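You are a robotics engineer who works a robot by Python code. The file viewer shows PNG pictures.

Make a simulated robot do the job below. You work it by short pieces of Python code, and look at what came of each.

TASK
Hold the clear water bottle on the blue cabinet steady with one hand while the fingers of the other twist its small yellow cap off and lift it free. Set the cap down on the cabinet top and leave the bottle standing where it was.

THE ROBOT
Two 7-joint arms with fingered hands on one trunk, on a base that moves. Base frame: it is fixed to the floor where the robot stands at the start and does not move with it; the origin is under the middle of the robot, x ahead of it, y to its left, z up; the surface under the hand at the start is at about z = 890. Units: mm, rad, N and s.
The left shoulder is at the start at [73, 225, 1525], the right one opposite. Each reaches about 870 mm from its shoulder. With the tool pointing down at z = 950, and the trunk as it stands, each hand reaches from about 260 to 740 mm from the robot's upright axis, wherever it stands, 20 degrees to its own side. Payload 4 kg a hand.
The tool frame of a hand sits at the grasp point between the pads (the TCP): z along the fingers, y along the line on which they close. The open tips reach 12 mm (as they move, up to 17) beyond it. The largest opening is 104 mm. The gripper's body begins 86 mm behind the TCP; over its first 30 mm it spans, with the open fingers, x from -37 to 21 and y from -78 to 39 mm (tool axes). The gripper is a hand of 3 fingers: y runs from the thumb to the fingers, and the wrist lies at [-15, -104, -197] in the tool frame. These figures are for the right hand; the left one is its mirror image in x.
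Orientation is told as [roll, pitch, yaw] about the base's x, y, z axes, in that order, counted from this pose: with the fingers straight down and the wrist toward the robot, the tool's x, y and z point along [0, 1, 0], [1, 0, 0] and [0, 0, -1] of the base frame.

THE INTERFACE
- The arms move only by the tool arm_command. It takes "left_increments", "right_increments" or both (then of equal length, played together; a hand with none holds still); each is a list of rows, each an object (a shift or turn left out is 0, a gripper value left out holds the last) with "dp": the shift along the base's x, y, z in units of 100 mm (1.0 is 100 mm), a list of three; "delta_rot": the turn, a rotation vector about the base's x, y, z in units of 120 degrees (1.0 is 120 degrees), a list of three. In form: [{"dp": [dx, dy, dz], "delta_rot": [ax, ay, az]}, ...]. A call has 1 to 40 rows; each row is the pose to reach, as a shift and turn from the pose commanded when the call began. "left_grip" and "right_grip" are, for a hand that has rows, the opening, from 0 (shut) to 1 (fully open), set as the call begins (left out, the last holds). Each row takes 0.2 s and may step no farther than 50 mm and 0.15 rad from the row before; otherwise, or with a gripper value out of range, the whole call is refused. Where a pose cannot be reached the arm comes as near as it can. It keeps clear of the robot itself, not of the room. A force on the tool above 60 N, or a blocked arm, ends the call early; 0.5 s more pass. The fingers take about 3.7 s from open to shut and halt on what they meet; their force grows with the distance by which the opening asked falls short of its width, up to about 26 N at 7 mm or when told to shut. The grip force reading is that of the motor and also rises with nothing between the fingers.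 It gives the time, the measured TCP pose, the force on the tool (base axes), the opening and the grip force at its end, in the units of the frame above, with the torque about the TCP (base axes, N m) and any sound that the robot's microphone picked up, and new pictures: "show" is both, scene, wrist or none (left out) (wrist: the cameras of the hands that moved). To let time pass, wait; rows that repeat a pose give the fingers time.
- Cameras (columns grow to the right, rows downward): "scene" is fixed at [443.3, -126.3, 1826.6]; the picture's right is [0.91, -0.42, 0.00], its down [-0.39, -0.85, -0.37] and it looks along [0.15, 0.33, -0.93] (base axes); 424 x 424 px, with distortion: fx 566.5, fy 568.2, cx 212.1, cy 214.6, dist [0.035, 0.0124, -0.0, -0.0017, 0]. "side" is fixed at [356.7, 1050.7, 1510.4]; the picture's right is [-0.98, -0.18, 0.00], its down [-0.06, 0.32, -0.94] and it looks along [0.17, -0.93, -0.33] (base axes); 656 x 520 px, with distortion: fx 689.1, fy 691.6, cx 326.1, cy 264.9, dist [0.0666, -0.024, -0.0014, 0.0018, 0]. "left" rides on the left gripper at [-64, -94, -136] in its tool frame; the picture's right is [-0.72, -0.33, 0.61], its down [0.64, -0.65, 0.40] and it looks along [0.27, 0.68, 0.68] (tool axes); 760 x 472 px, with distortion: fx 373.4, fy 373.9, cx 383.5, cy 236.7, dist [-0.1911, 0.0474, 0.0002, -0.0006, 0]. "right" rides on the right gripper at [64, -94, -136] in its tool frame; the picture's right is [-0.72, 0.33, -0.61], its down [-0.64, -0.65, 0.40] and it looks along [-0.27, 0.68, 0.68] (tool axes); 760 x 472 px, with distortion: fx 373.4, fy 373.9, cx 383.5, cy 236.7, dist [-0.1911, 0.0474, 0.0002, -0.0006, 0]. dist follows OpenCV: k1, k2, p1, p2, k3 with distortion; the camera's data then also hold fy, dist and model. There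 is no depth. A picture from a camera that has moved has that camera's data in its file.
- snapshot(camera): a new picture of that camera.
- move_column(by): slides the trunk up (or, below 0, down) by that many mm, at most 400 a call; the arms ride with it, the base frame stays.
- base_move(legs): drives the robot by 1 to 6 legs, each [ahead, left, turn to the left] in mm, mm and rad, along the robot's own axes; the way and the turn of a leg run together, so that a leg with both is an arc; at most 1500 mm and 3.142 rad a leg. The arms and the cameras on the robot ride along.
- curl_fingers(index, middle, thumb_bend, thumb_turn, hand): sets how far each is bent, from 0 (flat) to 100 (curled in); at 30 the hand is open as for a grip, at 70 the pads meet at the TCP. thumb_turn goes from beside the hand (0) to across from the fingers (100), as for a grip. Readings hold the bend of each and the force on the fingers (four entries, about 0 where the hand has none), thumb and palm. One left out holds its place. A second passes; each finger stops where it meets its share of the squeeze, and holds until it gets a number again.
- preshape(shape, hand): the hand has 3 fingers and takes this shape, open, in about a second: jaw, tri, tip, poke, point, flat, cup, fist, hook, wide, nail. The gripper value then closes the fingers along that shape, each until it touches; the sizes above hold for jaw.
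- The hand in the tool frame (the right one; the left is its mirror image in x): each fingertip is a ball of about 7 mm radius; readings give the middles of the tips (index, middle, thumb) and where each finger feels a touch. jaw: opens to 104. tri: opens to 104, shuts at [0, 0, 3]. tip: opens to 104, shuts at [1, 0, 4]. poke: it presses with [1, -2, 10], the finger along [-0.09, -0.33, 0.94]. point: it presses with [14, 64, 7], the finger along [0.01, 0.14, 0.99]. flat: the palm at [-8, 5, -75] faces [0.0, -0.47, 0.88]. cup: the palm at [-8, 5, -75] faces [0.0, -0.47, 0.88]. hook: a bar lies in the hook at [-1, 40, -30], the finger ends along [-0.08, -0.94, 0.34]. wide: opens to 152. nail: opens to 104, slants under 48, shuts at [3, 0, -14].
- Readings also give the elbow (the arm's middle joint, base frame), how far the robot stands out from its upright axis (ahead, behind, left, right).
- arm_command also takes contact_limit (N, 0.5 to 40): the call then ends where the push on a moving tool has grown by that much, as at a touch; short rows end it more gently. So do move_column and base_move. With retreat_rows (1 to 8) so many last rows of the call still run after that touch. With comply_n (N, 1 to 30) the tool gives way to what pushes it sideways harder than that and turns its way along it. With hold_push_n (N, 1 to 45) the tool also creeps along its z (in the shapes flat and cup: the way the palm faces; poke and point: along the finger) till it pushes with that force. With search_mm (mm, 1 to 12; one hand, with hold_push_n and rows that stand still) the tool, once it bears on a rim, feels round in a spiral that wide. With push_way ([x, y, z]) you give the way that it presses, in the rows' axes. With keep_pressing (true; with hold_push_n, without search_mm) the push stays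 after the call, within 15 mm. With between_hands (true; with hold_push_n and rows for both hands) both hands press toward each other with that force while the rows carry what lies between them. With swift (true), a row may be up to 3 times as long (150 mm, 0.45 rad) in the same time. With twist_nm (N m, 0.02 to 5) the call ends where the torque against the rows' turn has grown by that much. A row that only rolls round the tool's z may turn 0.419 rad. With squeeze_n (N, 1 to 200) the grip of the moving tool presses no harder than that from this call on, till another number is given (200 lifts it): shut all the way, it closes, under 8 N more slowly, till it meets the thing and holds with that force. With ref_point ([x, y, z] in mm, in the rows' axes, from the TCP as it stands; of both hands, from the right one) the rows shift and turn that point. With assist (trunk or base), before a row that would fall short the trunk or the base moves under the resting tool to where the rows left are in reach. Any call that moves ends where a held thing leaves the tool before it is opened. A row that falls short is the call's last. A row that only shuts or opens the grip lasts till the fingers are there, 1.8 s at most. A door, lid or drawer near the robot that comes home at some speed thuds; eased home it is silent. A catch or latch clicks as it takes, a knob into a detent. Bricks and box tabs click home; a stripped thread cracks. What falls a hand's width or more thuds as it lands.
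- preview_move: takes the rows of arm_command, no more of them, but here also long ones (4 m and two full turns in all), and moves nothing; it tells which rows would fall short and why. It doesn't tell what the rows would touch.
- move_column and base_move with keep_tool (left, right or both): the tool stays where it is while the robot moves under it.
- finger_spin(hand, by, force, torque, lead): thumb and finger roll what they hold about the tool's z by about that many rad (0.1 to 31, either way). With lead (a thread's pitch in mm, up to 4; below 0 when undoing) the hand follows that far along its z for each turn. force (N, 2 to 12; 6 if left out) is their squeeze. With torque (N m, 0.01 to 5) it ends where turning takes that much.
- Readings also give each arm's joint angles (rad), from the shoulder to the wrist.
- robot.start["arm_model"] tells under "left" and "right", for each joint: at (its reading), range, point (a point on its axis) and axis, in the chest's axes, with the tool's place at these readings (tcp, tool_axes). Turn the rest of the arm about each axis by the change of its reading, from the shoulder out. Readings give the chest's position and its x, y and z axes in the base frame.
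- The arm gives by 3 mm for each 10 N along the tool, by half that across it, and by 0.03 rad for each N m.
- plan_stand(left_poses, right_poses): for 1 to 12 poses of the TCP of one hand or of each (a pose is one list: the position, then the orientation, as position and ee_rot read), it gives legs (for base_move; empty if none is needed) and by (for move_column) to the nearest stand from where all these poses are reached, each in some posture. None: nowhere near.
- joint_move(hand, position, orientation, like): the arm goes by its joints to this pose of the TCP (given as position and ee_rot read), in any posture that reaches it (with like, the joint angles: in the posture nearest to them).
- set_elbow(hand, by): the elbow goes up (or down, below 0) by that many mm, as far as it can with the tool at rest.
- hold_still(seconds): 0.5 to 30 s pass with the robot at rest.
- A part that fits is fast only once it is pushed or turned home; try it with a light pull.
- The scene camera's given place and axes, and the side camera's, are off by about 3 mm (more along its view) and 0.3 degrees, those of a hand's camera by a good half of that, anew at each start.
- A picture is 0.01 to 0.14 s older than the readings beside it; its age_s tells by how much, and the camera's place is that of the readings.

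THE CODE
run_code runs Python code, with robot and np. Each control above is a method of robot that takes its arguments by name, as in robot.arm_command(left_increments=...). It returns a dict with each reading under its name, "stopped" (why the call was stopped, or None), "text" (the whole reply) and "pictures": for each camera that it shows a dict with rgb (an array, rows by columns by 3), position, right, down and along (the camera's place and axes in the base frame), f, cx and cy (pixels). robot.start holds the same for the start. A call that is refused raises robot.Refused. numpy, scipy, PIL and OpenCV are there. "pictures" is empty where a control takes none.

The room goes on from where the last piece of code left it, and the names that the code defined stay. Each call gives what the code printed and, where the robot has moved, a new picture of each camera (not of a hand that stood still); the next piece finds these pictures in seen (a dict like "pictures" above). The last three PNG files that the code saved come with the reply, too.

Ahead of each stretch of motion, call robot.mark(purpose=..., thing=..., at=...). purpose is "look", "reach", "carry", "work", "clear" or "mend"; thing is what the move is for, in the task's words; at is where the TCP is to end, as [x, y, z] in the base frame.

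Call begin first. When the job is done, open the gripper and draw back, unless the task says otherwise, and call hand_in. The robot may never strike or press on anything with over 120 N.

Request:
begin()

```text
The code runs in /workdir/runs/start0.
t: 0.0
left_position: [447.1, 251.2, 1274.3]
left_ee_rot: [-0.001, 0.002, 0.001]
left_ft_force: [-0.1, 0.1, -0.4]
left_moment: [-0.02, 0.02, -0.01]
left_width: 103.6
left_finger_force: 0.0
left_shape: jaw
left_bend: [30.0, 30.0, 30.0, 97.0]
left_finger forces: [0.0, 0.0, 0.0, 0.1, 0.1, 0.1]
left_fingertips: [[-6.5, 58.0, 2.3], [10.9, 58.2, 3.7], [-0.3, -58.9, 2.3]]
left_joint angles: [0.138, 0.871, -0.129, 2.445, 0.625, -1.649, 0.73]
left_elbow: [140.8, 463.6, 1323.0]
right_position: [518.9, -124.8, 1302.8]
right_ee_rot: [-0.003, 0.002, 0.001]
right_ft_force: [-0.1, -0.3, 1.2]
right_moment: [-0.03, 0.01, 0.0]
right_width: 103.6
right_finger_force: 0.2
right_shape: jaw
right_bend: [30.0, 30.0, 30.0, 97.0]
right_finger forces: [0.1, 0.0, 0.1, 0.0, 0.0, 0.0]
right_fingertips: [[5.9, 58.4, 3.1], [-10.7, 58.9, 3.8], [-0.1, -59.2, 2.2]]
right_joint angles: [0.447, 0.12, -0.202, 2.203, 0.021, -1.977, 0.349]
right_elbow: [239.4, -243.2, 1252.6]
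trunk travel left (down, up): [-940.0, 0.0]
robot x, y, heading: [0.9, 1.2, -0.0]
stands out: [594.0, 305.0, 546.0, 306.0]
chest position: [2.2, 0.9, 1524.2]
chest axes: [[1.0, 0.0, -0.002], [0.0, 1.0, -0.001], [0.002, 0.001, 1.0]]
at 0 s; pictures: scene, right, left, side
```

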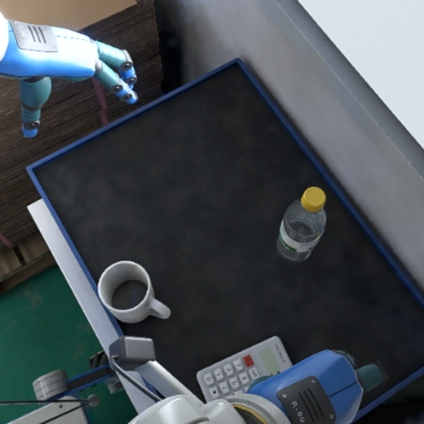

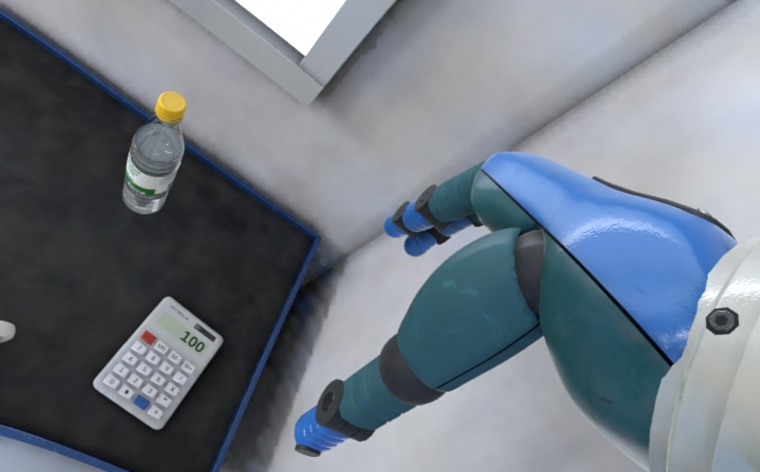

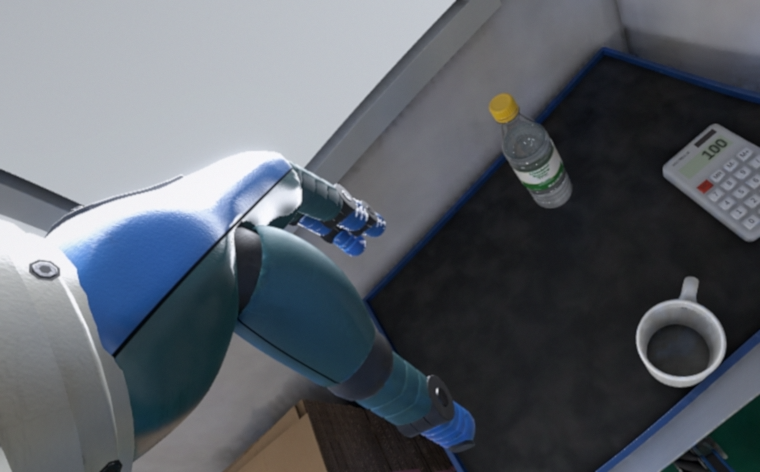

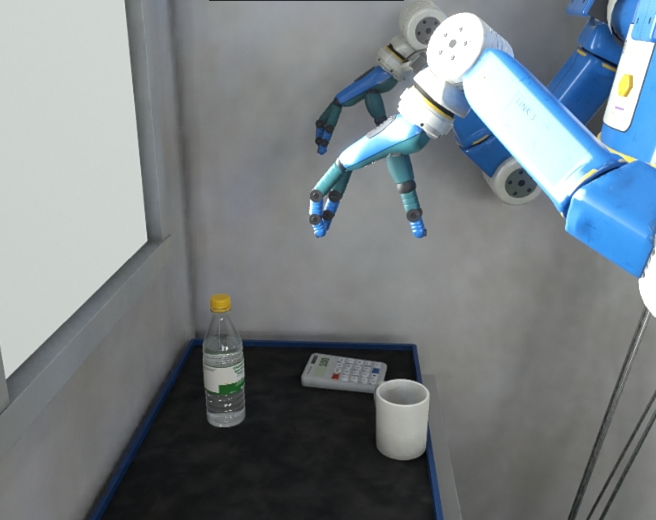

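```python
import cv2, json
from PIL import Image
S=robot.start
print(S.keys())
print(S['arm_model'])
for k,p in S['pictures'].items():
    print(k,{a:(b if a!='rgb' else b.shape) for a,b in p.items()})
def crop(p,box,sc,name):
    im=Image.fromarray(p['rgb']).crop(box); im=im.resize((im.width*sc,im.height*sc),Image.BICUBIC); im.save(name)
P=S['pictures']
crop(P['scene'],(250,170,350,280),8,'a.png')
crop(P['side'],(180,280,280,440),6,'b.png')
crop(P['right'],(100,80,220,230),6,'c.png')
```

```text
dict_keys(['stopped', 'text', 't', 'left_position', 'left_ee_rot', 'left_ft_force', 'left_moment', 'left_width', 'left_finger_force', 'left_shape', 'left_bend', 'left_finger forces', 'left_fingertips', 'left_joint angles', 'left_elbow', 'right_position', 'right_ee_rot', 'right_ft_force', 'right_moment', 'right_width', 'right_finger_force', 'right_shape', 'right_bend', 'right_finger forces', 'right_fingertips', 'right_joint angles', 'right_elbow', 'trunk travel left (down, up)', 'robot x, y, heading', 'stands out', 'chest position', 'chest axes', 'pictures', 'arm_model'])
{'left': {'at': [0.1384, 0.87005, -0.12898, 2.44573, 0.62448, -1.64951, 0.73007], 'range': [[-1.15192, 2.96706], [-0.40143, 2.56563], [-2.56563, 2.56563], [0.03491, 2.51327], [-2.86234, 2.86234], [-2.00713, 2.00713], [-3.00197, 3.00197]], 'point': [[67.0, 153.5, 1.2], [69.8, 223.5, 1.4], [81.1, 296.7, -59.7], [137.1, 463.8, -201.1], [218.1, 407.6, -160.3], [336.8, 263.0, -49.2], [370.0, 263.0, -93.0]], 'axis': [[0.0006, -0.9551, -0.2965], [0.9902, -0.0409, 0.1336], [-0.1173, -0.7626, 0.6361], [-0.0521, -0.6349, -0.7708], [-0.5457, 0.6645, -0.5105], [-0.5313, -0.7455, -0.4025], [-0.6031, -0.0008, 0.7976]], 'slides': [False, False, False, False, False, False, False], 'tcp': [441.6, 248.0, -246.2], 'tool_axes': [[-0.0009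, 1.0, 0.0004], [1.0, 0.0009, 0.0017], [0.0017, 0.0004, -1.0]]}, 'right': {'at': [0.44628, 0.1206, -0.20159, 2.20243, 0.02025, -1.97816, 0.34976], 'range': [[-1.15192, 2.96706], [-0.40143, 2.56563], [-2.56563, 2.56563], [0.03491, 2.51327], [-2.86234, 2.86234], [-2.00713, 2.00713], [-3.00197, 3.00197]], 'point': [[67.0, -156.5, 0.8], [75.9, -225.9, 2.7], [116.9, -234.6, -83.7], [238.4, -245.3, -273.9], [310.0, -209.7, -203.3], [407.6, -141.4, -21.1], [440.8, -141.3, -65.0]], 'axis': [[-0.0006, -0.9556, 0.2946], [-0.9012, -0.1272, -0.4143], [0.4265, -0.0909, -0.8999], [0.2557, -0.9422, 0.2164], [0.4484, 0.3139, 0.8369], [0.273, -0.9397, 0.2061], [0.6038, 0.0006, -0.7971]], 'slides': [False, False, False, False, False, False, False], 'tcp': [512.5, -126.1, -218.1], 'tool_axes': [[0.0002, 1.0, 0.0008], [1.0, -0.0002, 0.0025], [0.0025, 0.0008, -1.0]]}}
scene {'position': array([ 443.3, -126.3, 1826.6]), 'right': array([ 0.9087, -0.4175,  0.    ]), 'down': array([-0.3884, -0.8454, -0.3666]), 'along': array([ 0.1531,  0.3332, -0.9304]), 'f': 566.5, 'cx': 212.1, 'cy': 214.6, 'fy': 568.2, 'dist': array([ 0.035 ,  0.0124, -0.    , -0.0017,  0.    ]), 'model': 'radial', 'age_s': 0.023, 'rgb': (424, 424, 3)}
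right {'position': array([ 423.6,  -61.2, 1440.1]), 'right': array([ 0.3265, -0.7195,  0.613 ]), 'down': array([-0.6527, -0.6407, -0.4044]), 'along': array([ 0.6836, -0.2681, -0.6789]), 'f': 373.4, 'cx': 383.5, 'cy': 236.7, 'fy': 373.9, 'dist': array([-0.1911,  0.0474,  0.0002, -0.0006,  0.    ]), 'model': 'radial', 'age_s': 0.04, 'rgb': (472, 760, 3)}
left {'position': array([ 353.9,  185.9, 1411.6]), 'right': array([-0.3264, -0.72  , -0.6124]), 'down': array([-0.6546,  0.6395, -0.4029]), 'along': array([ 0.6818,  0.2694, -0.6801]), 'f': 373.4, 'cx': 383.5, 'cy': 236.7, 'fy': 373.9, 'dist': array([-0.1911,  0.0474,  0.0002, -0.0006,  0.    ]), 'model': 'radial', 'age_s': 0.039, 'rgb': (472, 760, 3)}
side {'position': array([ 356.7, 1050.7, 1510.4]), 'right': array([-0.9841, -0.1774,  0.    ]), 'down': array([-0.0583,  0.3237, -0.9444]), 'along': array([ 0.1675, -0.9294, -0.3289]), 'f': 689.1, 'cx': 326.1, 'cy': 264.9, 'fy': 691.6, 'dist': array([ 0.0666, -0.024 , -0.0014,  0.0018,  0.    ]), 'model': 'radial', 'age_s': 0.022, 'rgb': (520, 656, 3)}
at 0 s; pictures: a.png, b.png, c.png
```

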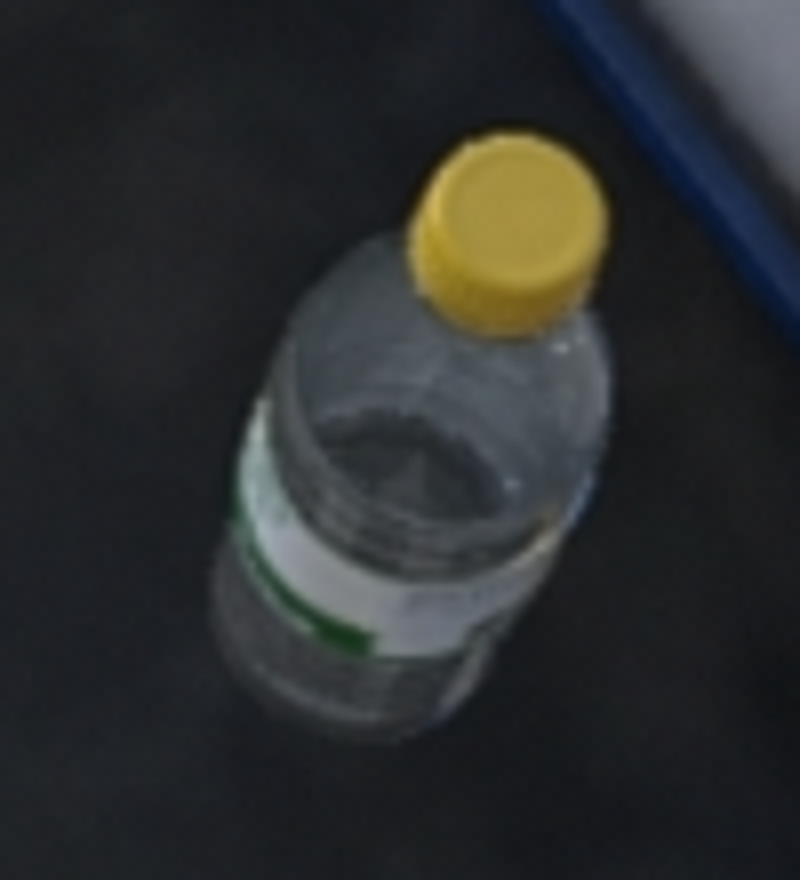

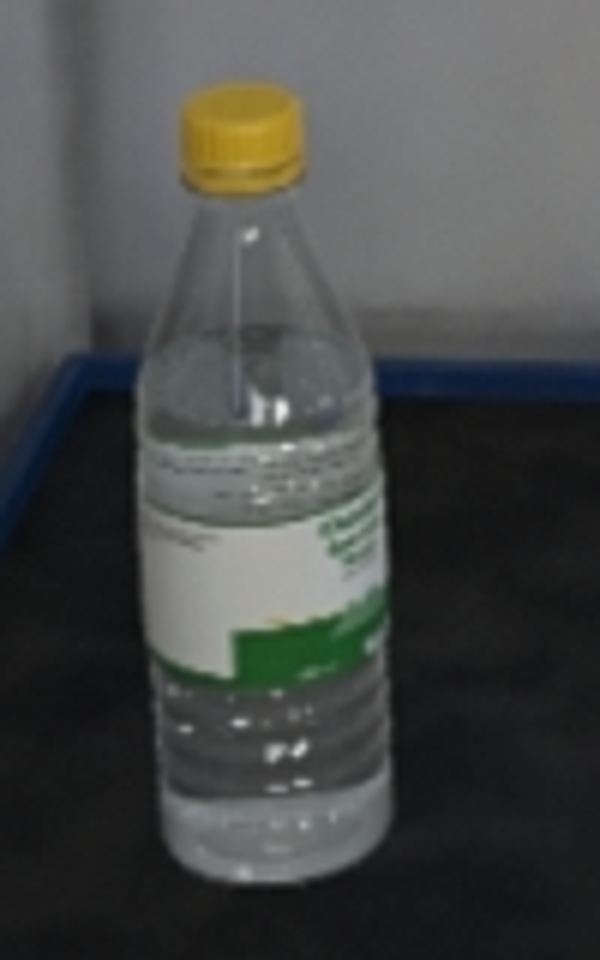

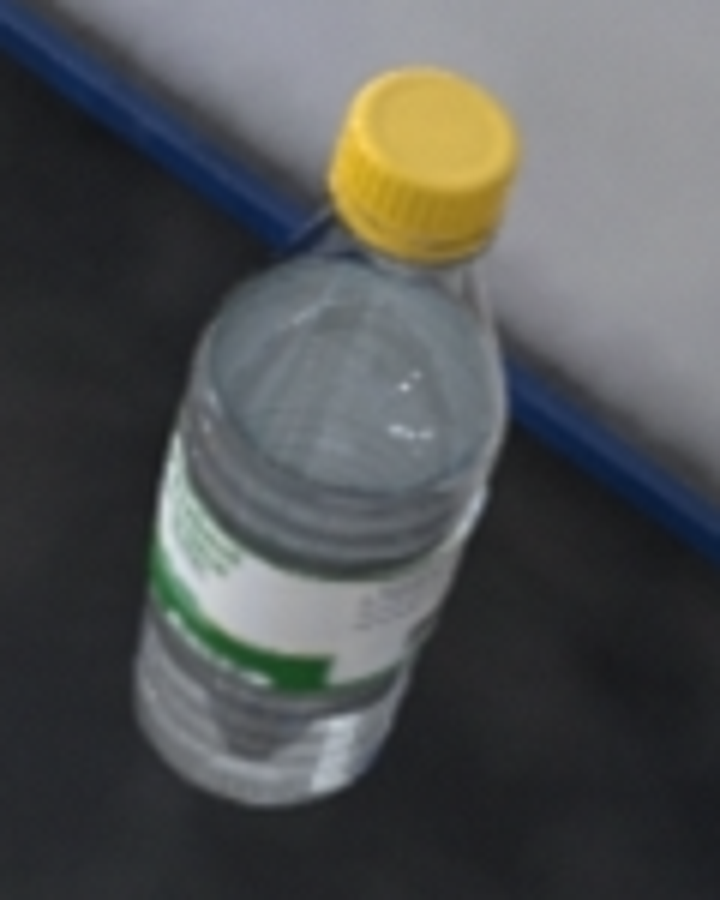

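```python
def K(p): return np.array([[p['f'],0,p['cx']],[0,p['fy'],p['cy']],[0,0,1.]])
def Rc(p): return np.array([p['right'],p['down'],p['along']])
def ray(p,u,v):
    n=cv2.undistortPointsIter(np.array([[[u,v]]],float),K(p),np.array(p['dist'],float),None,None,(3,100,1e-9))[0,0]
    d=Rc(p).T@np.array([n[0],n[1],1]); return np.array(p['position'],float),d/np.linalg.norm(d)
def proj(p,X):
    X=np.atleast_2d(np.array(X,float)); Xc=(X-p['position'])@Rc(p).T
    return cv2.projectPoints(Xc,np.zeros(3),np.zeros(3),K(p),np.array(p['dist'],float))[0][:,0]
def tri(obs):
    A=np.zeros((3,3));b=np.zeros(3);rs=[]
    for p,u,v in obs:
        o,d=ray(p,u,v);M=np.eye(3)-np.outer(d,d);A+=M;b+=M@o;rs.append((o,M))
    X=np.linalg.solve(A,b)
    return X,[round(float(np.linalg.norm(M@(X-o))),1) for o,M in rs]
def onz(p,u,v,z):
    o,d=ray(p,u,v);return o+d*(z-o[2])/d[2]
crop(P['left'],(470,80,590,220),6,'a.png')
def c2(box0,sc,x,y): return (box0[0]+(x+.5)/sc-.5, box0[1]+(y+.5)/sc-.5)
obs=[(P['scene'],*c2((250,170),8,520,208)),(P['side'],*c2((180,280),6,243,104)),(P['right'],*c2((100,80),6,432,127)),(P['left'],501,102)]
print(tri(obs))
print(tri(obs[:3]))
# cabinet corners
print('far-left corner',tri([(P['scene'],239,60),(P['left'],364,300)]))
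print('far-right',tri([(P['right'],319,237),(P['left'],604,49),(P['side'],193,340)]))
print('near-right', onz(P['side'],416,345,895))
print('near-left', onz(P['scene'],28,167,895))
print('mug rim',tri([(P['scene'],124,286),(P['side'],402,392),(P['left'],681,338)]))
print('calc red',tri([(P['scene'],248,361),(P['side'],335,377),(P['left'],705,186),(P['right'],148,338)]))
```

```text
(array([ 697.58110646,   98.0798645 , 1109.02909017]), [3.9, 1.7, 1.8, 2.2])
(array([ 697.78687067,   97.74581715, 1110.06739415]), [3.4, 1.5, 2.4])
far-left corner (array([786.06208984, 491.148341  , 883.60181278]), [1.2, 1.2])
far-right (array([ 850.16673051, -158.61375411,  903.00803524]), [1.4, 2.2, 0.9])
near-right [ 402.6378883  -234.73076138  895.        ]
near-left [331.33103029 431.26857133 895.        ]
mug rim (array([408.85365071, 124.71754425, 987.27962844]), [3.0, 1.4, 1.7])
calc red (array([539.22671901, -44.52204462, 909.03814156]), [3.7, 1.7, 1.6, 2.3])
at 0 s; pictures: a.png
```

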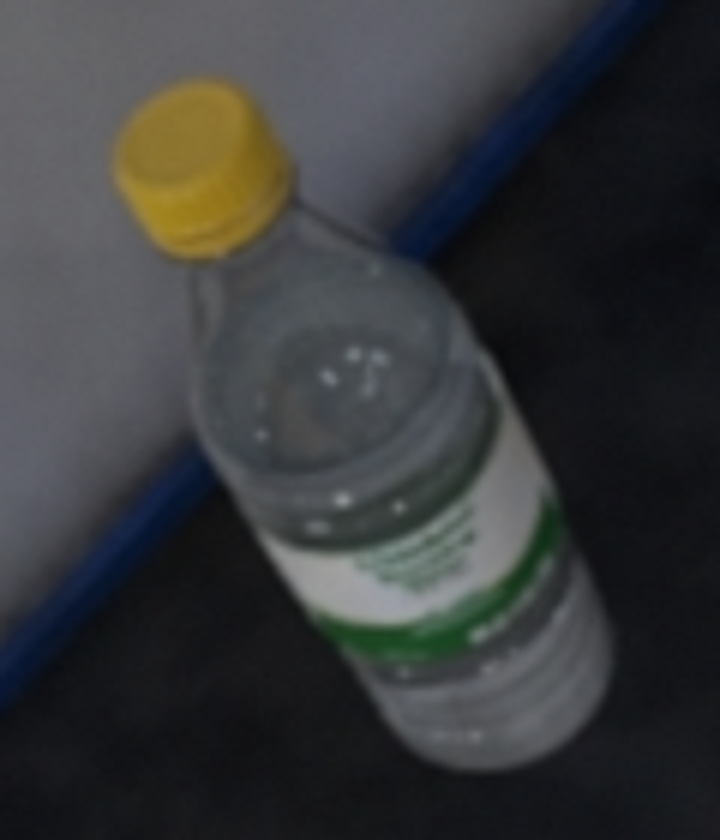

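```python
def circ(c,r,n=60):
    a=np.linspace(0,2*np.pi,n);return np.c_[c[0]+r*np.cos(a),c[1]+r*np.sin(a),np.full(n,c[2])]
def overlay(p,box,sc,curves,pts=()):
    im=np.array(Image.fromarray(p['rgb']).crop(box).resize(((box[2]-box[0])*sc,(box[3]-box[1])*sc),Image.BICUBIC))
    for C in curves:
        uv=(proj(p,C)-box[:2]+.5)*sc-.5
        cv2.polylines(im,[np.round(uv).astype(np.int32)],False,(255,0,0),1,cv2.LINE_AA)
    for X in pts:
        uv=((proj(p,X)-box[:2]+.5)*sc-.5)[0]
        cv2.circle(im,tuple(int(x) for x in np.round(uv)),3,(255,0,255),-1)
    return im
def hcat(ims,name):
    h=max(i.shape[0] for i in ims)
    Image.fromarray(np.hstack([np.pad(i,((0,h-i.shape[0]),(0,0),(0,0))) for i in ims])).save(name)
bx,by=697.6,98.1
cur=[circ((bx,by,1109),15.7),circ((bx,by,1093),15.7),circ((bx,by,890),32),circ((bx,by,1020),32.5),circ((bx,by,955),32.5)]
hcat([overlay(P['scene'],(260,170,340,280),6,cur),overlay(P['side'],(190,280,260,440),6,cur)],'a.png')
hcat([overlay(P['right'],(110,80,200,230),6,cur),overlay(P['left'],(480,80,585,220),6,cur)],'b.png')
```

```text
at 0 s; pictures: a.png, b.png
```

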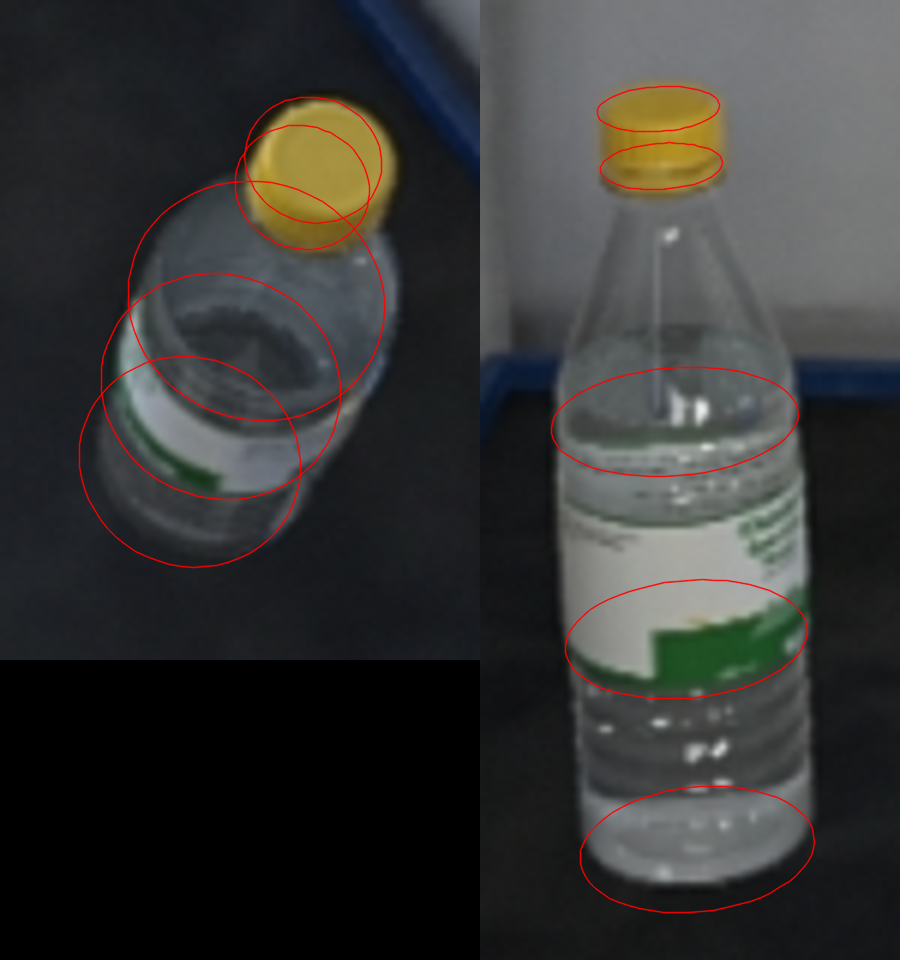

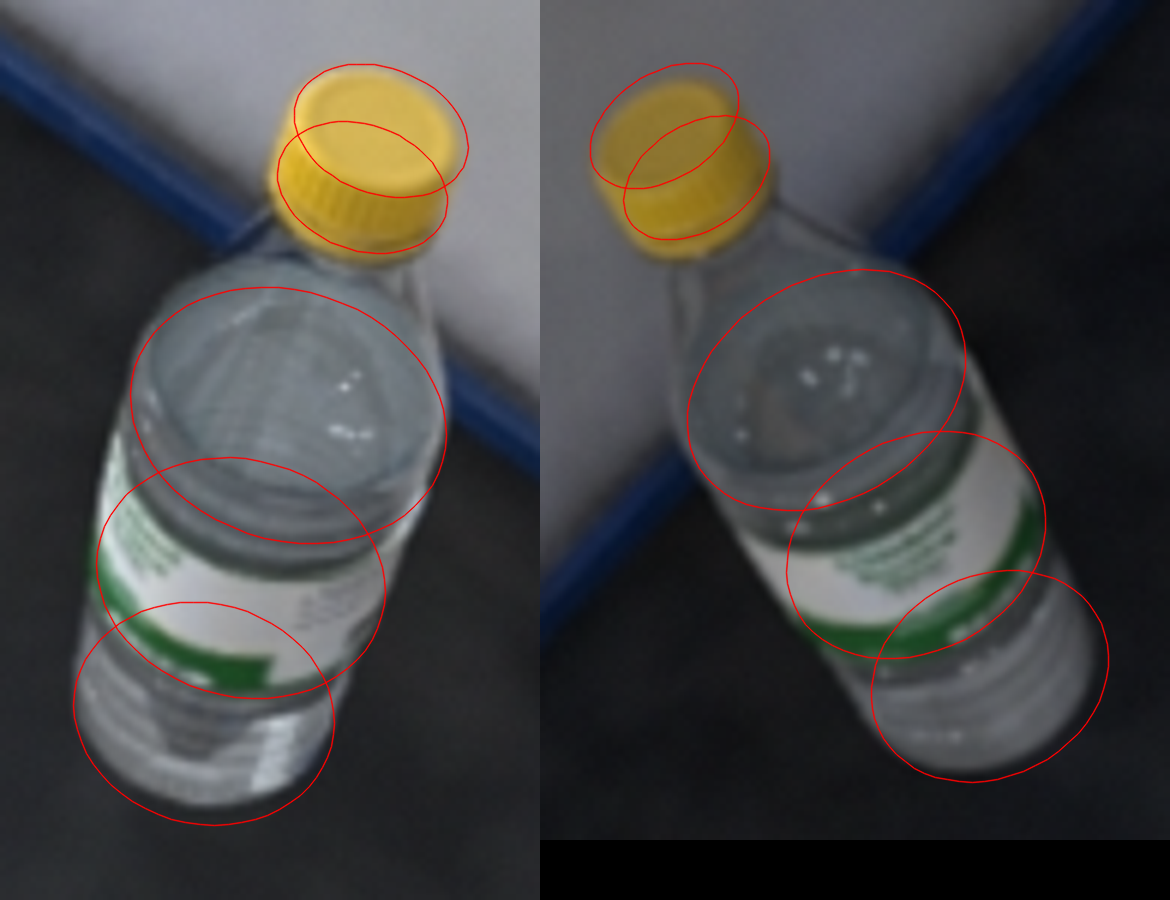

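```python
from scipy.spatial.transform import Rotation as Rot, Slerp
R0=np.array([[0,1,0],[1,0,0],[0,0,-1.]]).T
def e2R(e): return Rot.from_euler('xyz',e).as_matrix()@R0
def R2e(R): return Rot.from_matrix(R@R0.T).as_euler('xyz')
def sideR(th,ph):
    th,ph=np.radians([th,ph])
    z=np.array([np.cos(th)*np.cos(ph),np.sin(th)*np.cos(ph),-np.sin(ph)]);y=np.array([np.sin(th),-np.cos(th),0]);return np.c_[np.cross(y,z),y,z]
for th,ph in [(60,0),(60,12),(60,20),(70,12)]:
    R=sideR(th,ph);p=np.array([697,98,985])+8*R[:,2]
    r=robot.plan_stand(left_poses=[[697,98,1104,0,0,0],[697,98,1150,0,0,0],[630,250,903,0,0,0]],right_poses=[list(p)+list(R2e(R))])
    print(th,ph,R2e(R).round(2),r)
# wall and window frame
print('frame corner',tri([(P['right'],309,105),(P['side'],176,240)]))
print(tri([(P['right'],300,62),(P['side'],147,241)]))
```

```text
60 0 [ 1.57  0.   -0.52] {'stopped': None, 'text': 'legs: []\nby: -400.0', 'legs': [], 'by': -400.0, 'pictures': {}}
60 12 [ 1.36  0.   -0.52] {'stopped': None, 'text': 'legs: []\nby: -300.0', 'legs': [], 'by': -300.0, 'pictures': {}}
60 20 [ 1.22  0.   -0.52] {'stopped': None, 'text': 'legs: []\nby: -300.0', 'legs': [], 'by': -300.0, 'pictures': {}}
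70 12 [ 1.36  0.   -0.35] {'stopped': None, 'text': 'legs: [[0.0, 75.0, 0.0]]\nby: -300.0', 'legs': [[0.0, 75.0, 0.0]], 'by': -300.0, 'pictures': {}}
frame corner (array([ 803.39530263,  -11.45349328, 1157.07373072]), [7.7, 7.7])
(array([ 835.89003895,   34.73546586, 1169.34385453]), [5.2, 5.2])
at 0 s; pictures: scene, side
```

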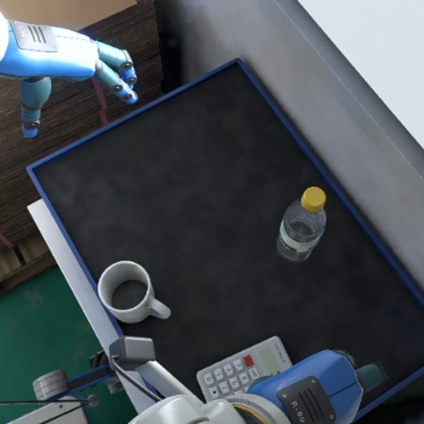

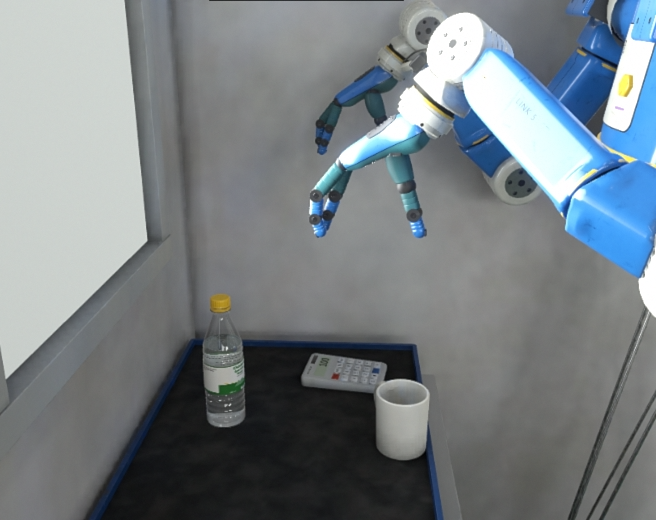

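```python
from scipy.optimize import least_squares
AM=S['arm_model']
def fk(h,q,chest):
    m=AM[h];R=np.eye(3);t=np.zeros(3);pts=[]
    for i in range(7):
        p=np.array(m['point'][i]);a=np.array(m['axis'][i]);a=a/np.linalg.norm(a)
        pts.append(R@p+t+chest)
        Ri=Rot.from_rotvec(a*(q[i]-m['at'][i])).as_matrix()
        t=t+R@(p-Ri@p);R=R@Ri
    return R@np.array(m['tcp'])+t+chest,R@np.array(m['tool_axes']).T,np.array(pts)
def ik(h,p,R,chest,q0=None):
    m=AM[h];q0=np.array(m['at'] if q0 is None else q0);lo,hi=np.array(m['range']).T
    def f(q):
        a,b,_=fk(h,q,chest);return np.r_[a-p,200*Rot.from_matrix(b@R.T).as_rotvec(),1.0*(q-q0)]
    s=least_squares(f,q0,bounds=(lo,hi));return s.x,np.linalg.norm(s.fun[:6]),fk(h,s.x,chest)[2]
np.set_printoptions(precision=2,suppress=True,linewidth=160)
def sideL(th,ph):
    th,ph=np.radians([th,ph])
    z=np.array([np.cos(th)*np.cos(ph),-np.sin(th)*np.cos(ph),-np.sin(ph)]);y=np.array([np.sin(th),np.cos(th),0]);return np.c_[np.cross(y,z),y,z]
for dz in (-150,-200,-250,-300):
    ch=np.array([2.2,.9,1524.2+dz]);print(dz)
    for h,p,R in [('right',[700,104,990],sideR(60,15)),('left',[697,98,1104],R0),('left',[630,250,903],R0),('left',[700,92,990],sideL(70,15)),('right',[697,98,1104],e2R([0,0,.5]))]:
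        q,e,pts=ik(h,np.array(p),R,ch);print('  ',h,p,q,round(e,1),'elbow',pts[3],'wrist',pts[5])
```

```text
-150
   right [700, 104, 990] [ 0.45 -0.27 -0.08  0.95  0.48 -0.06  0.74] 0.0 elbow [ 222.14 -123.91 1107.96] wrist [ 512.35  -12.24 1026.48]
   left [697, 98, 1104] [ 0.85  0.38 -0.49  1.41  0.37 -1.43  0.63] 0.0 elbow [ 342.62  289.47 1202.49] wrist [ 592.53  113.17 1301.17]
   left [630, 250, 903] [ 0.39  0.54 -0.44  1.4   0.37 -0.96  0.47] 0.0 elbow [ 222.53  368.19 1129.26] wrist [ 525.53  265.15 1100.17]
   left [700, 92, 990] [ 0.6   0.6  -0.93  1.11  0.75  0.18  1.58] 0.1 elbow [ 272.72  364.15 1162.87] wrist [ 535.34  238.94 1026.39]
   right [697, 98, 1104] [ 1.01 -0.13 -0.21  0.99  0.2  -1.27  0.07] 0.0 elbow [ 346.8  -127.5  1221.28] wrist [ 612.61   34.62 1301.26]
-200
   right [700, 104, 990] [ 0.41 -0.4   0.07  1.15  0.35 -0.25  0.67] 0.0 elbow [ 203.07  -92.18 1062.34] wrist [ 512.35  -12.24 1026.45]
   left [697, 98, 1104] [ 0.92  0.4  -0.46  1.45  0.42 -1.53  0.63] 0.0 elbow [ 356.55  290.82 1174.56] wrist [ 592.53  113.17 1301.17]
   left [630, 250, 903] [ 0.41  0.59 -0.41  1.53  0.41 -1.09  0.49] 0.0 elbow [ 226.17  381.55 1089.75] wrist [ 525.53  265.15 1100.17]
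   left [700, 92, 990] [ 0.36  0.08  0.07  1.28  1.17 -0.6   0.27] 0.0 elbow [ 214.18  242.34 1036.9 ] wrist [ 535.35  238.91 1026.44]
   right [697, 98, 1104] [ 1.08 -0.12 -0.18  1.04  0.21 -1.37  0.08] 0.0 elbow [ 357.17 -125.68 1189.96] wrist [ 612.61   34.62 1301.26]
-250
   right [700, 104, 990] [ 0.4  -0.4   0.01  1.3   0.11 -0.38  0.94] 0.0 elbow [ 200.99  -90.82 1012.07] wrist [ 512.37  -12.26 1026.47]
   left [697, 98, 1104] [ 1.    0.42 -0.44  1.46  0.46 -1.61  0.62] 0.0 elbow [ 370.5   289.69 1150.11] wrist [ 592.53  113.17 1301.16]
   left [630, 250, 903] [ 0.44  0.63 -0.37  1.63  0.46 -1.21  0.5 ] 0.0 elbow [ 234.18  392.03 1052.34] wrist [ 525.53  265.16 1100.17]
   left [700, 92, 990] [ 0.36  0.14  0.    1.43  1.02 -0.63  0.54] 0.0 elbow [216.83 261.01 989.96] wrist [ 535.35  238.92 1026.41]
   right [697, 98, 1104] [ 1.16 -0.11 -0.15  1.05  0.24 -1.46  0.09] 0.0 elbow [ 368.09 -122.67 1164.14] wrist [ 612.61   34.62 1301.26]
-300
   right [700, 104, 990] [ 0.43 -0.4  -0.03  1.42 -0.   -0.52  1.07] 0.0 elbow [206.21 -88.94 965.48] wrist [ 512.37  -12.26 1026.47]
   left [697, 98, 1104] [ 1.09  0.43 -0.41  1.44  0.51 -1.69  0.61] 0.0 elbow [ 383.51  286.24 1129.02] wrist [ 592.53  113.17 1301.16]
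   left [630, 250, 903] [ 0.49  0.67 -0.34  1.7   0.51 -1.33  0.51] 0.0 elbow [ 245.87  399.95 1017.14] wrist [ 525.53  265.16 1100.17]
   left [700, 92, 990] [ 0.39  0.17 -0.    1.54  0.9  -0.71  0.74] 0.0 elbow [225.77 268.98 945.59] wrist [ 535.36  238.93 1026.39]
   right [697, 98, 1104] [ 1.26 -0.09 -0.12  1.03  0.26 -1.53  0.09] 0.0 elbow [ 378.27 -118.95 1143.66] wrist [ 612.61   34.61 1301.25]
at 0 s; pictures: none, as the robot has not moved
```

```python
cmd={'left':(np.array(S['left_position'],float),e2R(S['left_ee_rot'])),'right':(np.array(S['right_position'],float),e2R(S['right_ee_rot']))}
def rows(p0,Ra,poses):
    return [{'dp':[float(x) for x in (np.array(p)-p0)/100],'delta_rot':[float(x) for x in Rot.from_matrix(R@Ra.T).as_rotvec()/np.radians(120)]} for p,R in poses]
def bez(ctrl,Ra,Rb,n,rot_end=1.0,ease=True):
    ctrl=np.array(ctrl,float);ts=np.linspace(0,1,400);from math import comb
    k=len(ctrl)-1;C=sum(comb(k,i)*np.outer(ts**i*(1-ts)**(k-i),ctrl[i]) for i in range(k+1))
    L=np.r_[0,np.cumsum(np.linalg.norm(np.diff(C,axis=0),axis=1))];L=L/max(L[-1],1e-9)
    sl=Slerp([0,1],Rot.from_matrix([Ra,Rb]));out=[]
    for i in range(1,n+1):
        u=i/n;s=0.35*u+0.65*(3*u*u-2*u**3) if ease else u
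        out.append((np.array([np.interp(s,L,C[:,j]) for j in range(3)]),sl(min(1,s/rot_end)).as_matrix()))
    return out
B=np.array([697.3,98.0])
for th,ph in [(55,15),(60,15),(60,20)]:
  RG=sideR(th,ph);G=np.r_[B,990]+8*RG[:,2]
  for dz in (200,230,260):
    up=np.array([0,0,dz]);p0,Ra=cmd['right'];l0,La=cmd['left']
    pr=[(G-110*RG[:,2]+up,RG),(G+up,RG)]
    pl=[(np.r_[B,1160]+up,R0),(np.r_[B,1104]+up,R0)]
    r=robot.preview_move(right_increments=rows(p0,Ra,pr),left_increments=rows(l0,La,pl));print(th,ph,dz,r['text'])
```

```text
55 15 200 every row is in reach
left fingertips at the last pose, as now bent (base frame): [[754.0, 90.0, 1303.0], [755.0, 107.0, 1302.0], [637.0, 96.0, 1304.0]]
right fingertips at the last pose, as now bent (base frame): [[749.0, 75.0, 1195.0], [748.0, 71.0, 1178.0], [652.0, 140.0, 1189.0]]
55 15 230 every row is in reach
left fingertips at the last pose, as now bent (base frame): [[754.0, 90.0, 1333.0], [755.0, 107.0, 1332.0], [637.0, 96.0, 1334.0]]
right fingertips at the last pose, as now bent (base frame): [[749.0, 75.0, 1225.0], [748.0, 71.0, 1208.0], [652.0, 140.0, 1219.0]]
55 15 260 every row is in reach
left fingertips at the last pose, as now bent (base frame): [[754.0, 90.0, 1363.0], [755.0, 107.0, 1362.0], [637.0, 96.0, 1364.0]]
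right fingertips at the last pose, as now bent (base frame): [[749.0, 75.0, 1255.0], [748.0, 71.0, 1238.0], [652.0, 140.0, 1249.0]]
60 15 200 every row is in reach
left fingertips at the last pose, as now bent (base frame): [[754.0, 90.0, 1303.0], [755.0, 107.0, 1302.0], [637.0, 96.0, 1304.0]]
right fingertips at the last pose, as now bent (base frame): [[751.0, 79.0, 1195.0], [750.0, 76.0, 1178.0], [649.0, 136.0, 1189.0]]
60 15 230 every row is in reach
left fingertips at the last pose, as now bent (base frame): [[754.0, 90.0, 1333.0], [755.0, 107.0, 1332.0], [637.0, 96.0, 1334.0]]
right fingertips at the last pose, as now bent (base frame): [[751.0, 79.0, 1225.0], [750.0, 76.0, 1208.0], [649.0, 136.0, 1219.0]]
60 15 260 every row is in reach
left fingertips at the last pose, as now bent (base frame): [[754.0, 90.0, 1363.0], [755.0, 107.0, 1362.0], [637.0, 96.0, 1364.0]]
right fingertips at the last pose, as now bent (base frame): [[751.0, 79.0, 1255.0], [750.0, 76.0, 1238.0], [649.0, 136.0, 1249.0]]
60 20 200 every row is in reach
left fingertips at the last pose, as now bent (base frame): [[754.0, 90.0, 1303.0], [755.0, 107.0, 1302.0], [637.0, 96.0, 1304.0]]
right fingertips at the last pose, as now bent (base frame): [[751.0, 80.0, 1194.0], [750.0, 75.0, 1177.0], [648.0, 136.0, 1189.0]]
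60 20 230 every row is in reach
left fingertips at the last pose, as now bent (base frame): [[754.0, 90.0, 1333.0], [755.0, 107.0, 1332.0], [637.0, 96.0, 1334.0]]
right fingertips at the last pose, as now bent (base frame): [[751.0, 80.0, 1224.0], [750.0, 75.0, 1207.0], [648.0, 136.0, 1219.0]]
60 20 260 every row is in reach
left fingertips at the last pose, as now bent (base frame): [[754.0, 90.0, 1363.0], [755.0, 107.0, 1362.0], [637.0, 96.0, 1364.0]]
right fingertips at the last pose, as now bent (base frame): [[751.0, 80.0, 1254.0], [750.0, 75.0, 1237.0], [648.0, 136.0, 1249.0]]
at 0 s; pictures: scene, side
```

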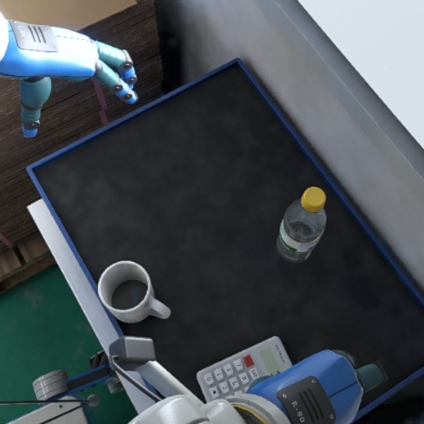

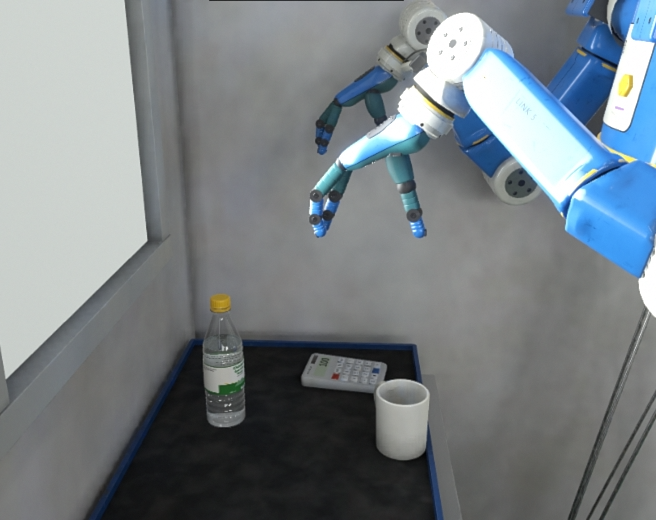

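```python
print('handle',tri([(P['scene'],166,313),(P['left'],691,281),(P['right'],10,330)]))
RG=sideR(65,15);G=np.r_[B,995]+8*RG[:,2]
robot.mark(purpose='reach',thing='clear water bottle',at=[float(x) for x in G])
r=robot.move_column(by=-200);print(r['text'])
```

```text
handle (array([452.31,  69.79, 948.05]), [1.9, 0.2, 1.8])
t: 3.1
left_position: [445.5, 250.1, 1075.2]
left_ee_rot: [-0.001, 0.002, 0.001]
left_ft_force: [-0.6, -0.4, 0.2]
left_moment: [-0.01, 0.02, 0.01]
left_width: 103.6
left_finger_force: 0.1
left_shape: jaw
left_bend: [30.0, 30.0, 30.0, 97.0]
left_finger forces: [0.1, 0.0, 0.0, 0.1, 0.1, 0.0]
left_fingertips: [[-6.5, 58.0, 2.3], [10.9, 58.2, 3.7], [-0.3, -58.9, 2.3]]
left_joint angles: [0.14, 0.871, -0.127, 2.447, 0.627, -1.651, 0.731]
left_elbow: [139.0, 466.0, 1120.1]
right_position: [516.8, -123.5, 1103.8]
right_ee_rot: [-0.003, 0.002, 0.001]
right_ft_force: [0.0, 0.0, 0.1]
right_moment: [-0.01, 0.02, -0.01]
right_width: 103.6
right_finger_force: 0.1
right_shape: jaw
right_bend: [30.0, 30.0, 30.0, 97.0]
right_finger forces: [0.0, 0.1, 0.1, 0.0, 0.1, 0.1]
right_fingertips: [[5.9, 58.4, 3.1], [-10.7, 58.9, 3.8], [-0.1, -59.2, 2.2]]
right_joint angles: [0.449, 0.12, -0.202, 2.203, 0.021, -1.981, 0.351]
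right_elbow: [239.4, -243.5, 1049.2]
trunk travel left (down, up): [-740.0, 200.0]
robot x, y, heading: [0.9, 1.2, -0.0]
stands out: [593.0, 305.0, 545.0, 306.0]
chest position: [2.6, 1.3, 1324.6]
chest axes: [[1.0, 0.0, -0.0016], [0.0, 1.0, -0.0009], [0.0016, 0.0009, 1.0]]
at 3 s; pictures: scene, right, left, side
```

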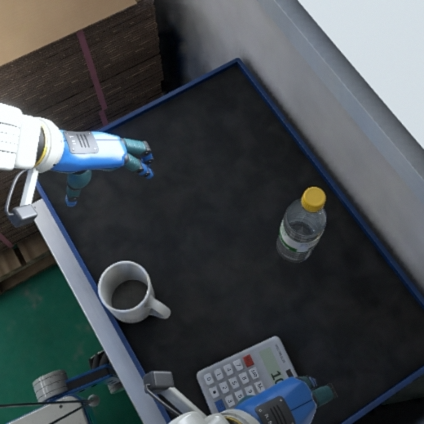

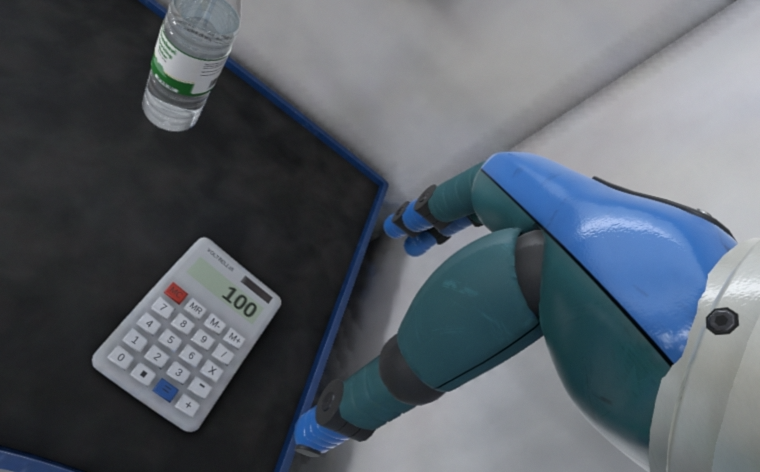

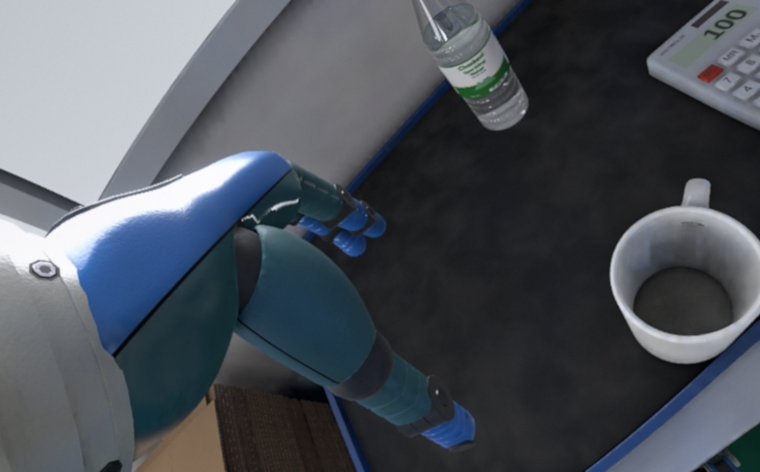

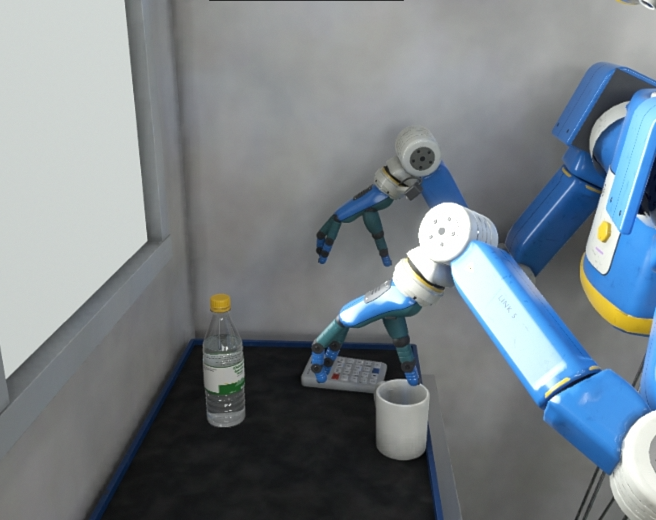

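```python
P1=dict(seen)
def sync(r,hs=('left','right')):
    for h in hs: cmd[h]=(np.array(r[h+'_position'],float),e2R(r[h+'_ee_rot']))
def go(left=None,right=None,preview=False,**kw):
    a={}
    if left is not None:a['left_increments']=rows(*cmd['left'],left)
    if right is not None:a['right_increments']=rows(*cmd['right'],right)
    if preview: return robot.preview_move(**a)
    r=robot.arm_command(**a,**kw)
    for h,ps in (('left',left),('right',right)):
        if ps is not None:
            if r['stopped']: sync(r,(h,))
            else: cmd[h]=(np.array(ps[-1][0],float),ps[-1][1])
    return r
sync(r)
PG=G-75*RG[:,2]
pr=bez([cmd['right'][0],G-200*RG[:,2],PG],cmd['right'][1],RG,16,rot_end=0.92)
H=np.r_[B,1145]
pl=bez([cmd['left'][0],[520,205,1185],[680,108,1200],H],cmd['left'][1],R0,16)
pv=go(pl,pr,preview=True);print(pv['text'])
if 'every row is in reach' in pv['text']:
    robot.mark(purpose='reach',thing='clear water bottle and its yellow cap',at=[float(x) for x in PG])
    r=robot.preshape(shape='tip',hand='left')
    r=go(pl,pr,left_grip=0.52);print(r['text'])
```

```text
every row is in reach
left fingertips at the last pose, as now bent (base frame): [[755.0, 91.0, 1143.0], [756.0, 108.0, 1142.0], [638.0, 97.0, 1144.0]]
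right fingertips at the last pose, as now bent (base frame): [[724.0, 17.0, 1018.0], [723.0, 14.0, 1001.0], [617.0, 65.0, 1013.0]]
t: 6.6
left_position: [491.4, 218.1, 1124.6]
left_ee_rot: [0.0, 0.003, 0.0]
left_ft_force: [1.3, 0.0, 1.1]
left_moment: [-0.01, 0.01, 0.03]
left_width: 23.9
left_finger_force: 23.3
left_shape: tip
left_bend: [72.0, 100.0, 63.0, 100.0]
left_finger forces: [0.0, 0.1, 0.0, 0.0, 0.0, 0.0]
left_fingertips: [[-2.9, 6.1, -0.9], [8.8, -3.1, -58.7], [-1.8, -6.9, -2.2]]
left_joint angles: [0.422, 0.819, -0.206, 2.334, 0.675, -1.794, 0.768]
left_elbow: [220.6, 441.7, 1140.1]
right_position: [560.5, -94.1, 1085.8]
right_ee_rot: [0.397, -0.072, -0.099]
right_ft_force: [0.4, -0.7, -0.8]
right_moment: [0.0, 0.05, 0.0]
right_width: 103.7
right_finger_force: 0.1
right_shape: jaw
right_bend: [30.0, 30.0, 30.0, 97.0]
right_finger forces: [0.0, 0.1, 0.0, 0.0, 0.0, 0.1]
right_fingertips: [[5.9, 58.4, 3.1], [-10.7, 58.9, 3.8], [-0.1, -59.2, 2.2]]
right_joint angles: [0.356, 0.145, -0.145, 2.112, 0.246, -1.6, 0.613]
right_elbow: [214.5, -258.7, 1039.2]
left joints allow a turn about the tool's z of: [4.014, -1.745]
right joints allow a turn about the tool's z of: [0.698, -4.014]
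the right forearm leant on something, up to 73 N
trunk travel left (down, up): [-741.0, 199.0]
robot x, y, heading: [1.7, -3.3, -0.0]
stands out: [634.0, 304.0, 520.0, 318.0]
chest position: [2.9, -2.6, 1324.3]
chest axes: [[1.0, -0.0005, -0.0022], [0.0005, 1.0, 0.0014], [0.0022, -0.0014, 1.0]]
hardest press of base, trunk or arm so far: 70 N
stops so far: 1
stopped in row 6 (right hand): the arm was blocked (forearm on something outside); the commanded pose is now the measured one
at 7 s; hardest press of base, trunk or arm so far: 70 N; pictures: scene, right, left, side
```

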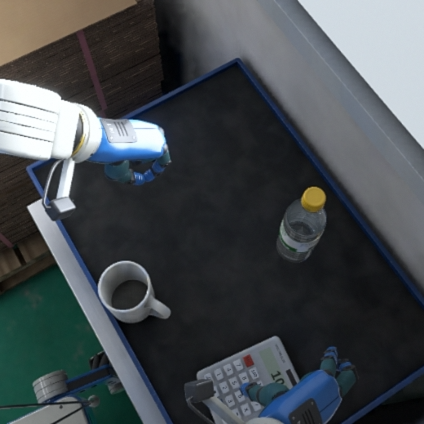

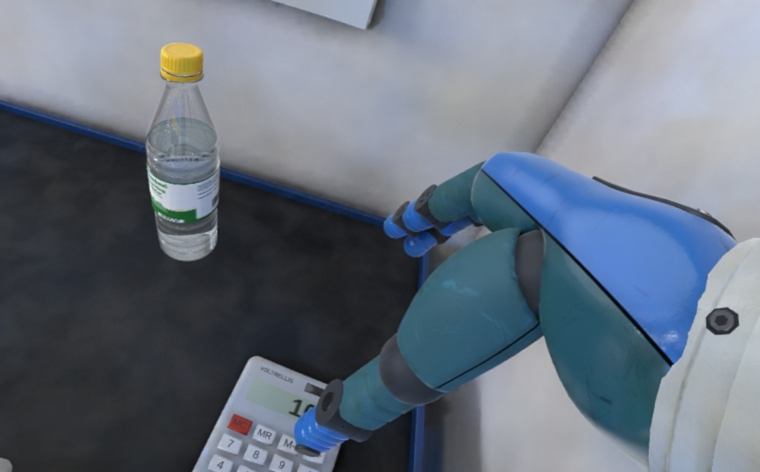

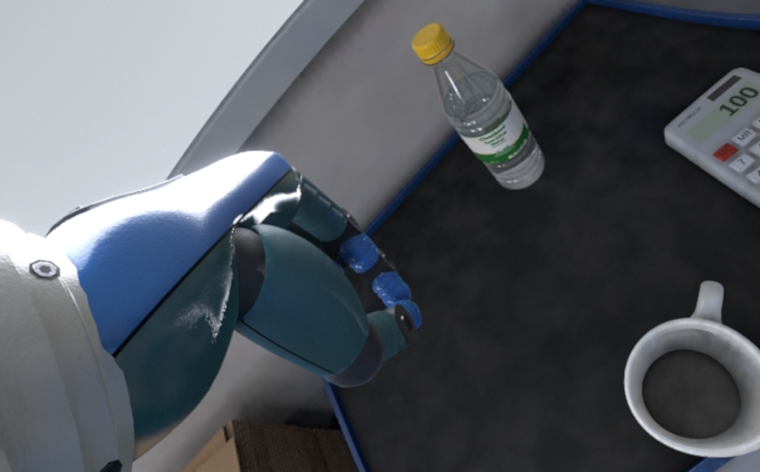

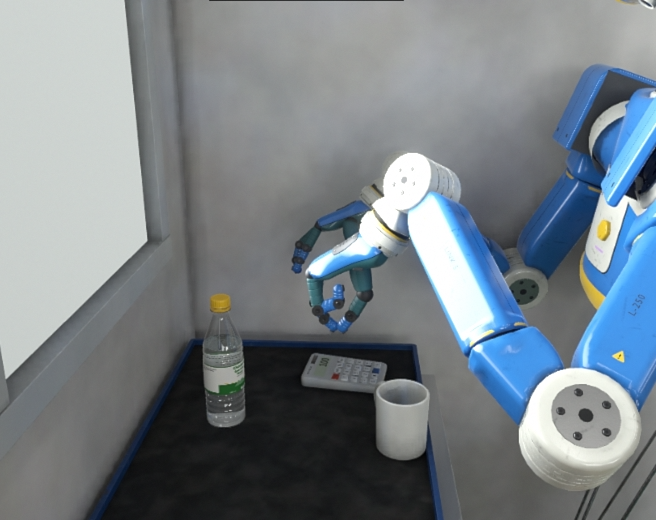

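```python
P2=dict(seen);r_stop=r
def enh(p,name,sc=2):
    im=p['rgb'];lab=cv2.cvtColor(im,cv2.COLOR_RGB2LAB);lab[...,0]=cv2.createCLAHE(3,(4,4)).apply(lab[...,0]);im=cv2.cvtColor(lab,cv2.COLOR_LAB2RGB)
    Image.fromarray(im).resize((im.shape[1]*sc,im.shape[0]*sc),Image.BICUBIC).save(name)
enh(P['right'],'a.png');enh(P2['side'],'b.png');enh(P2['right'],'c.png')
def vline(obs):
    A=[];b=[]
    for p,u,v in obs:
        o,d=ray(p,u,v);n=np.array([-d[1],d[0]]);n/=np.linalg.norm(n);A.append(n);b.append(n@o[:2])
    x=np.linalg.lstsq(np.array(A),np.array(b),rcond=None)[0];return x,np.array(A)@x-b
print(vline([(P['right'],600,92),(P['right'],735,8),(P['side'],192,320),(P['side'],180,150),(P['left'],622,25),(P2['right'],600,50)]))
print('near right corner',tri([(P['side'],416,345),(P1['right'],280,520)]))
for p,u,v in [(P1['right'],388,183),(P1['right'],288,465),(P['right'],320,237),(P['right'],220,470),(P['side'],416,345),(P['side'],193,339)]: print(onz(p,u,v,900))
```

```text
(array([ 882.2 , -238.01]), array([ 1.24,  5.76,  0.49,  0.67, -3.31, -4.63]))
near right corner (array([ 413.86, -228.68,  897.56]), [11.4, 11.4])
[ 854.53 -163.91  900.  ]
[ 468.96 -211.65  900.  ]
[ 855.71 -161.51  900.  ]
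[ 450.2  -216.43  900.  ]
[ 402.26 -224.29  900.  ]
[ 855.06 -171.11  900.  ]
at 7 s; hardest press of base, trunk or arm so far: 70 N; pictures: a.png, b.png, c.png
```

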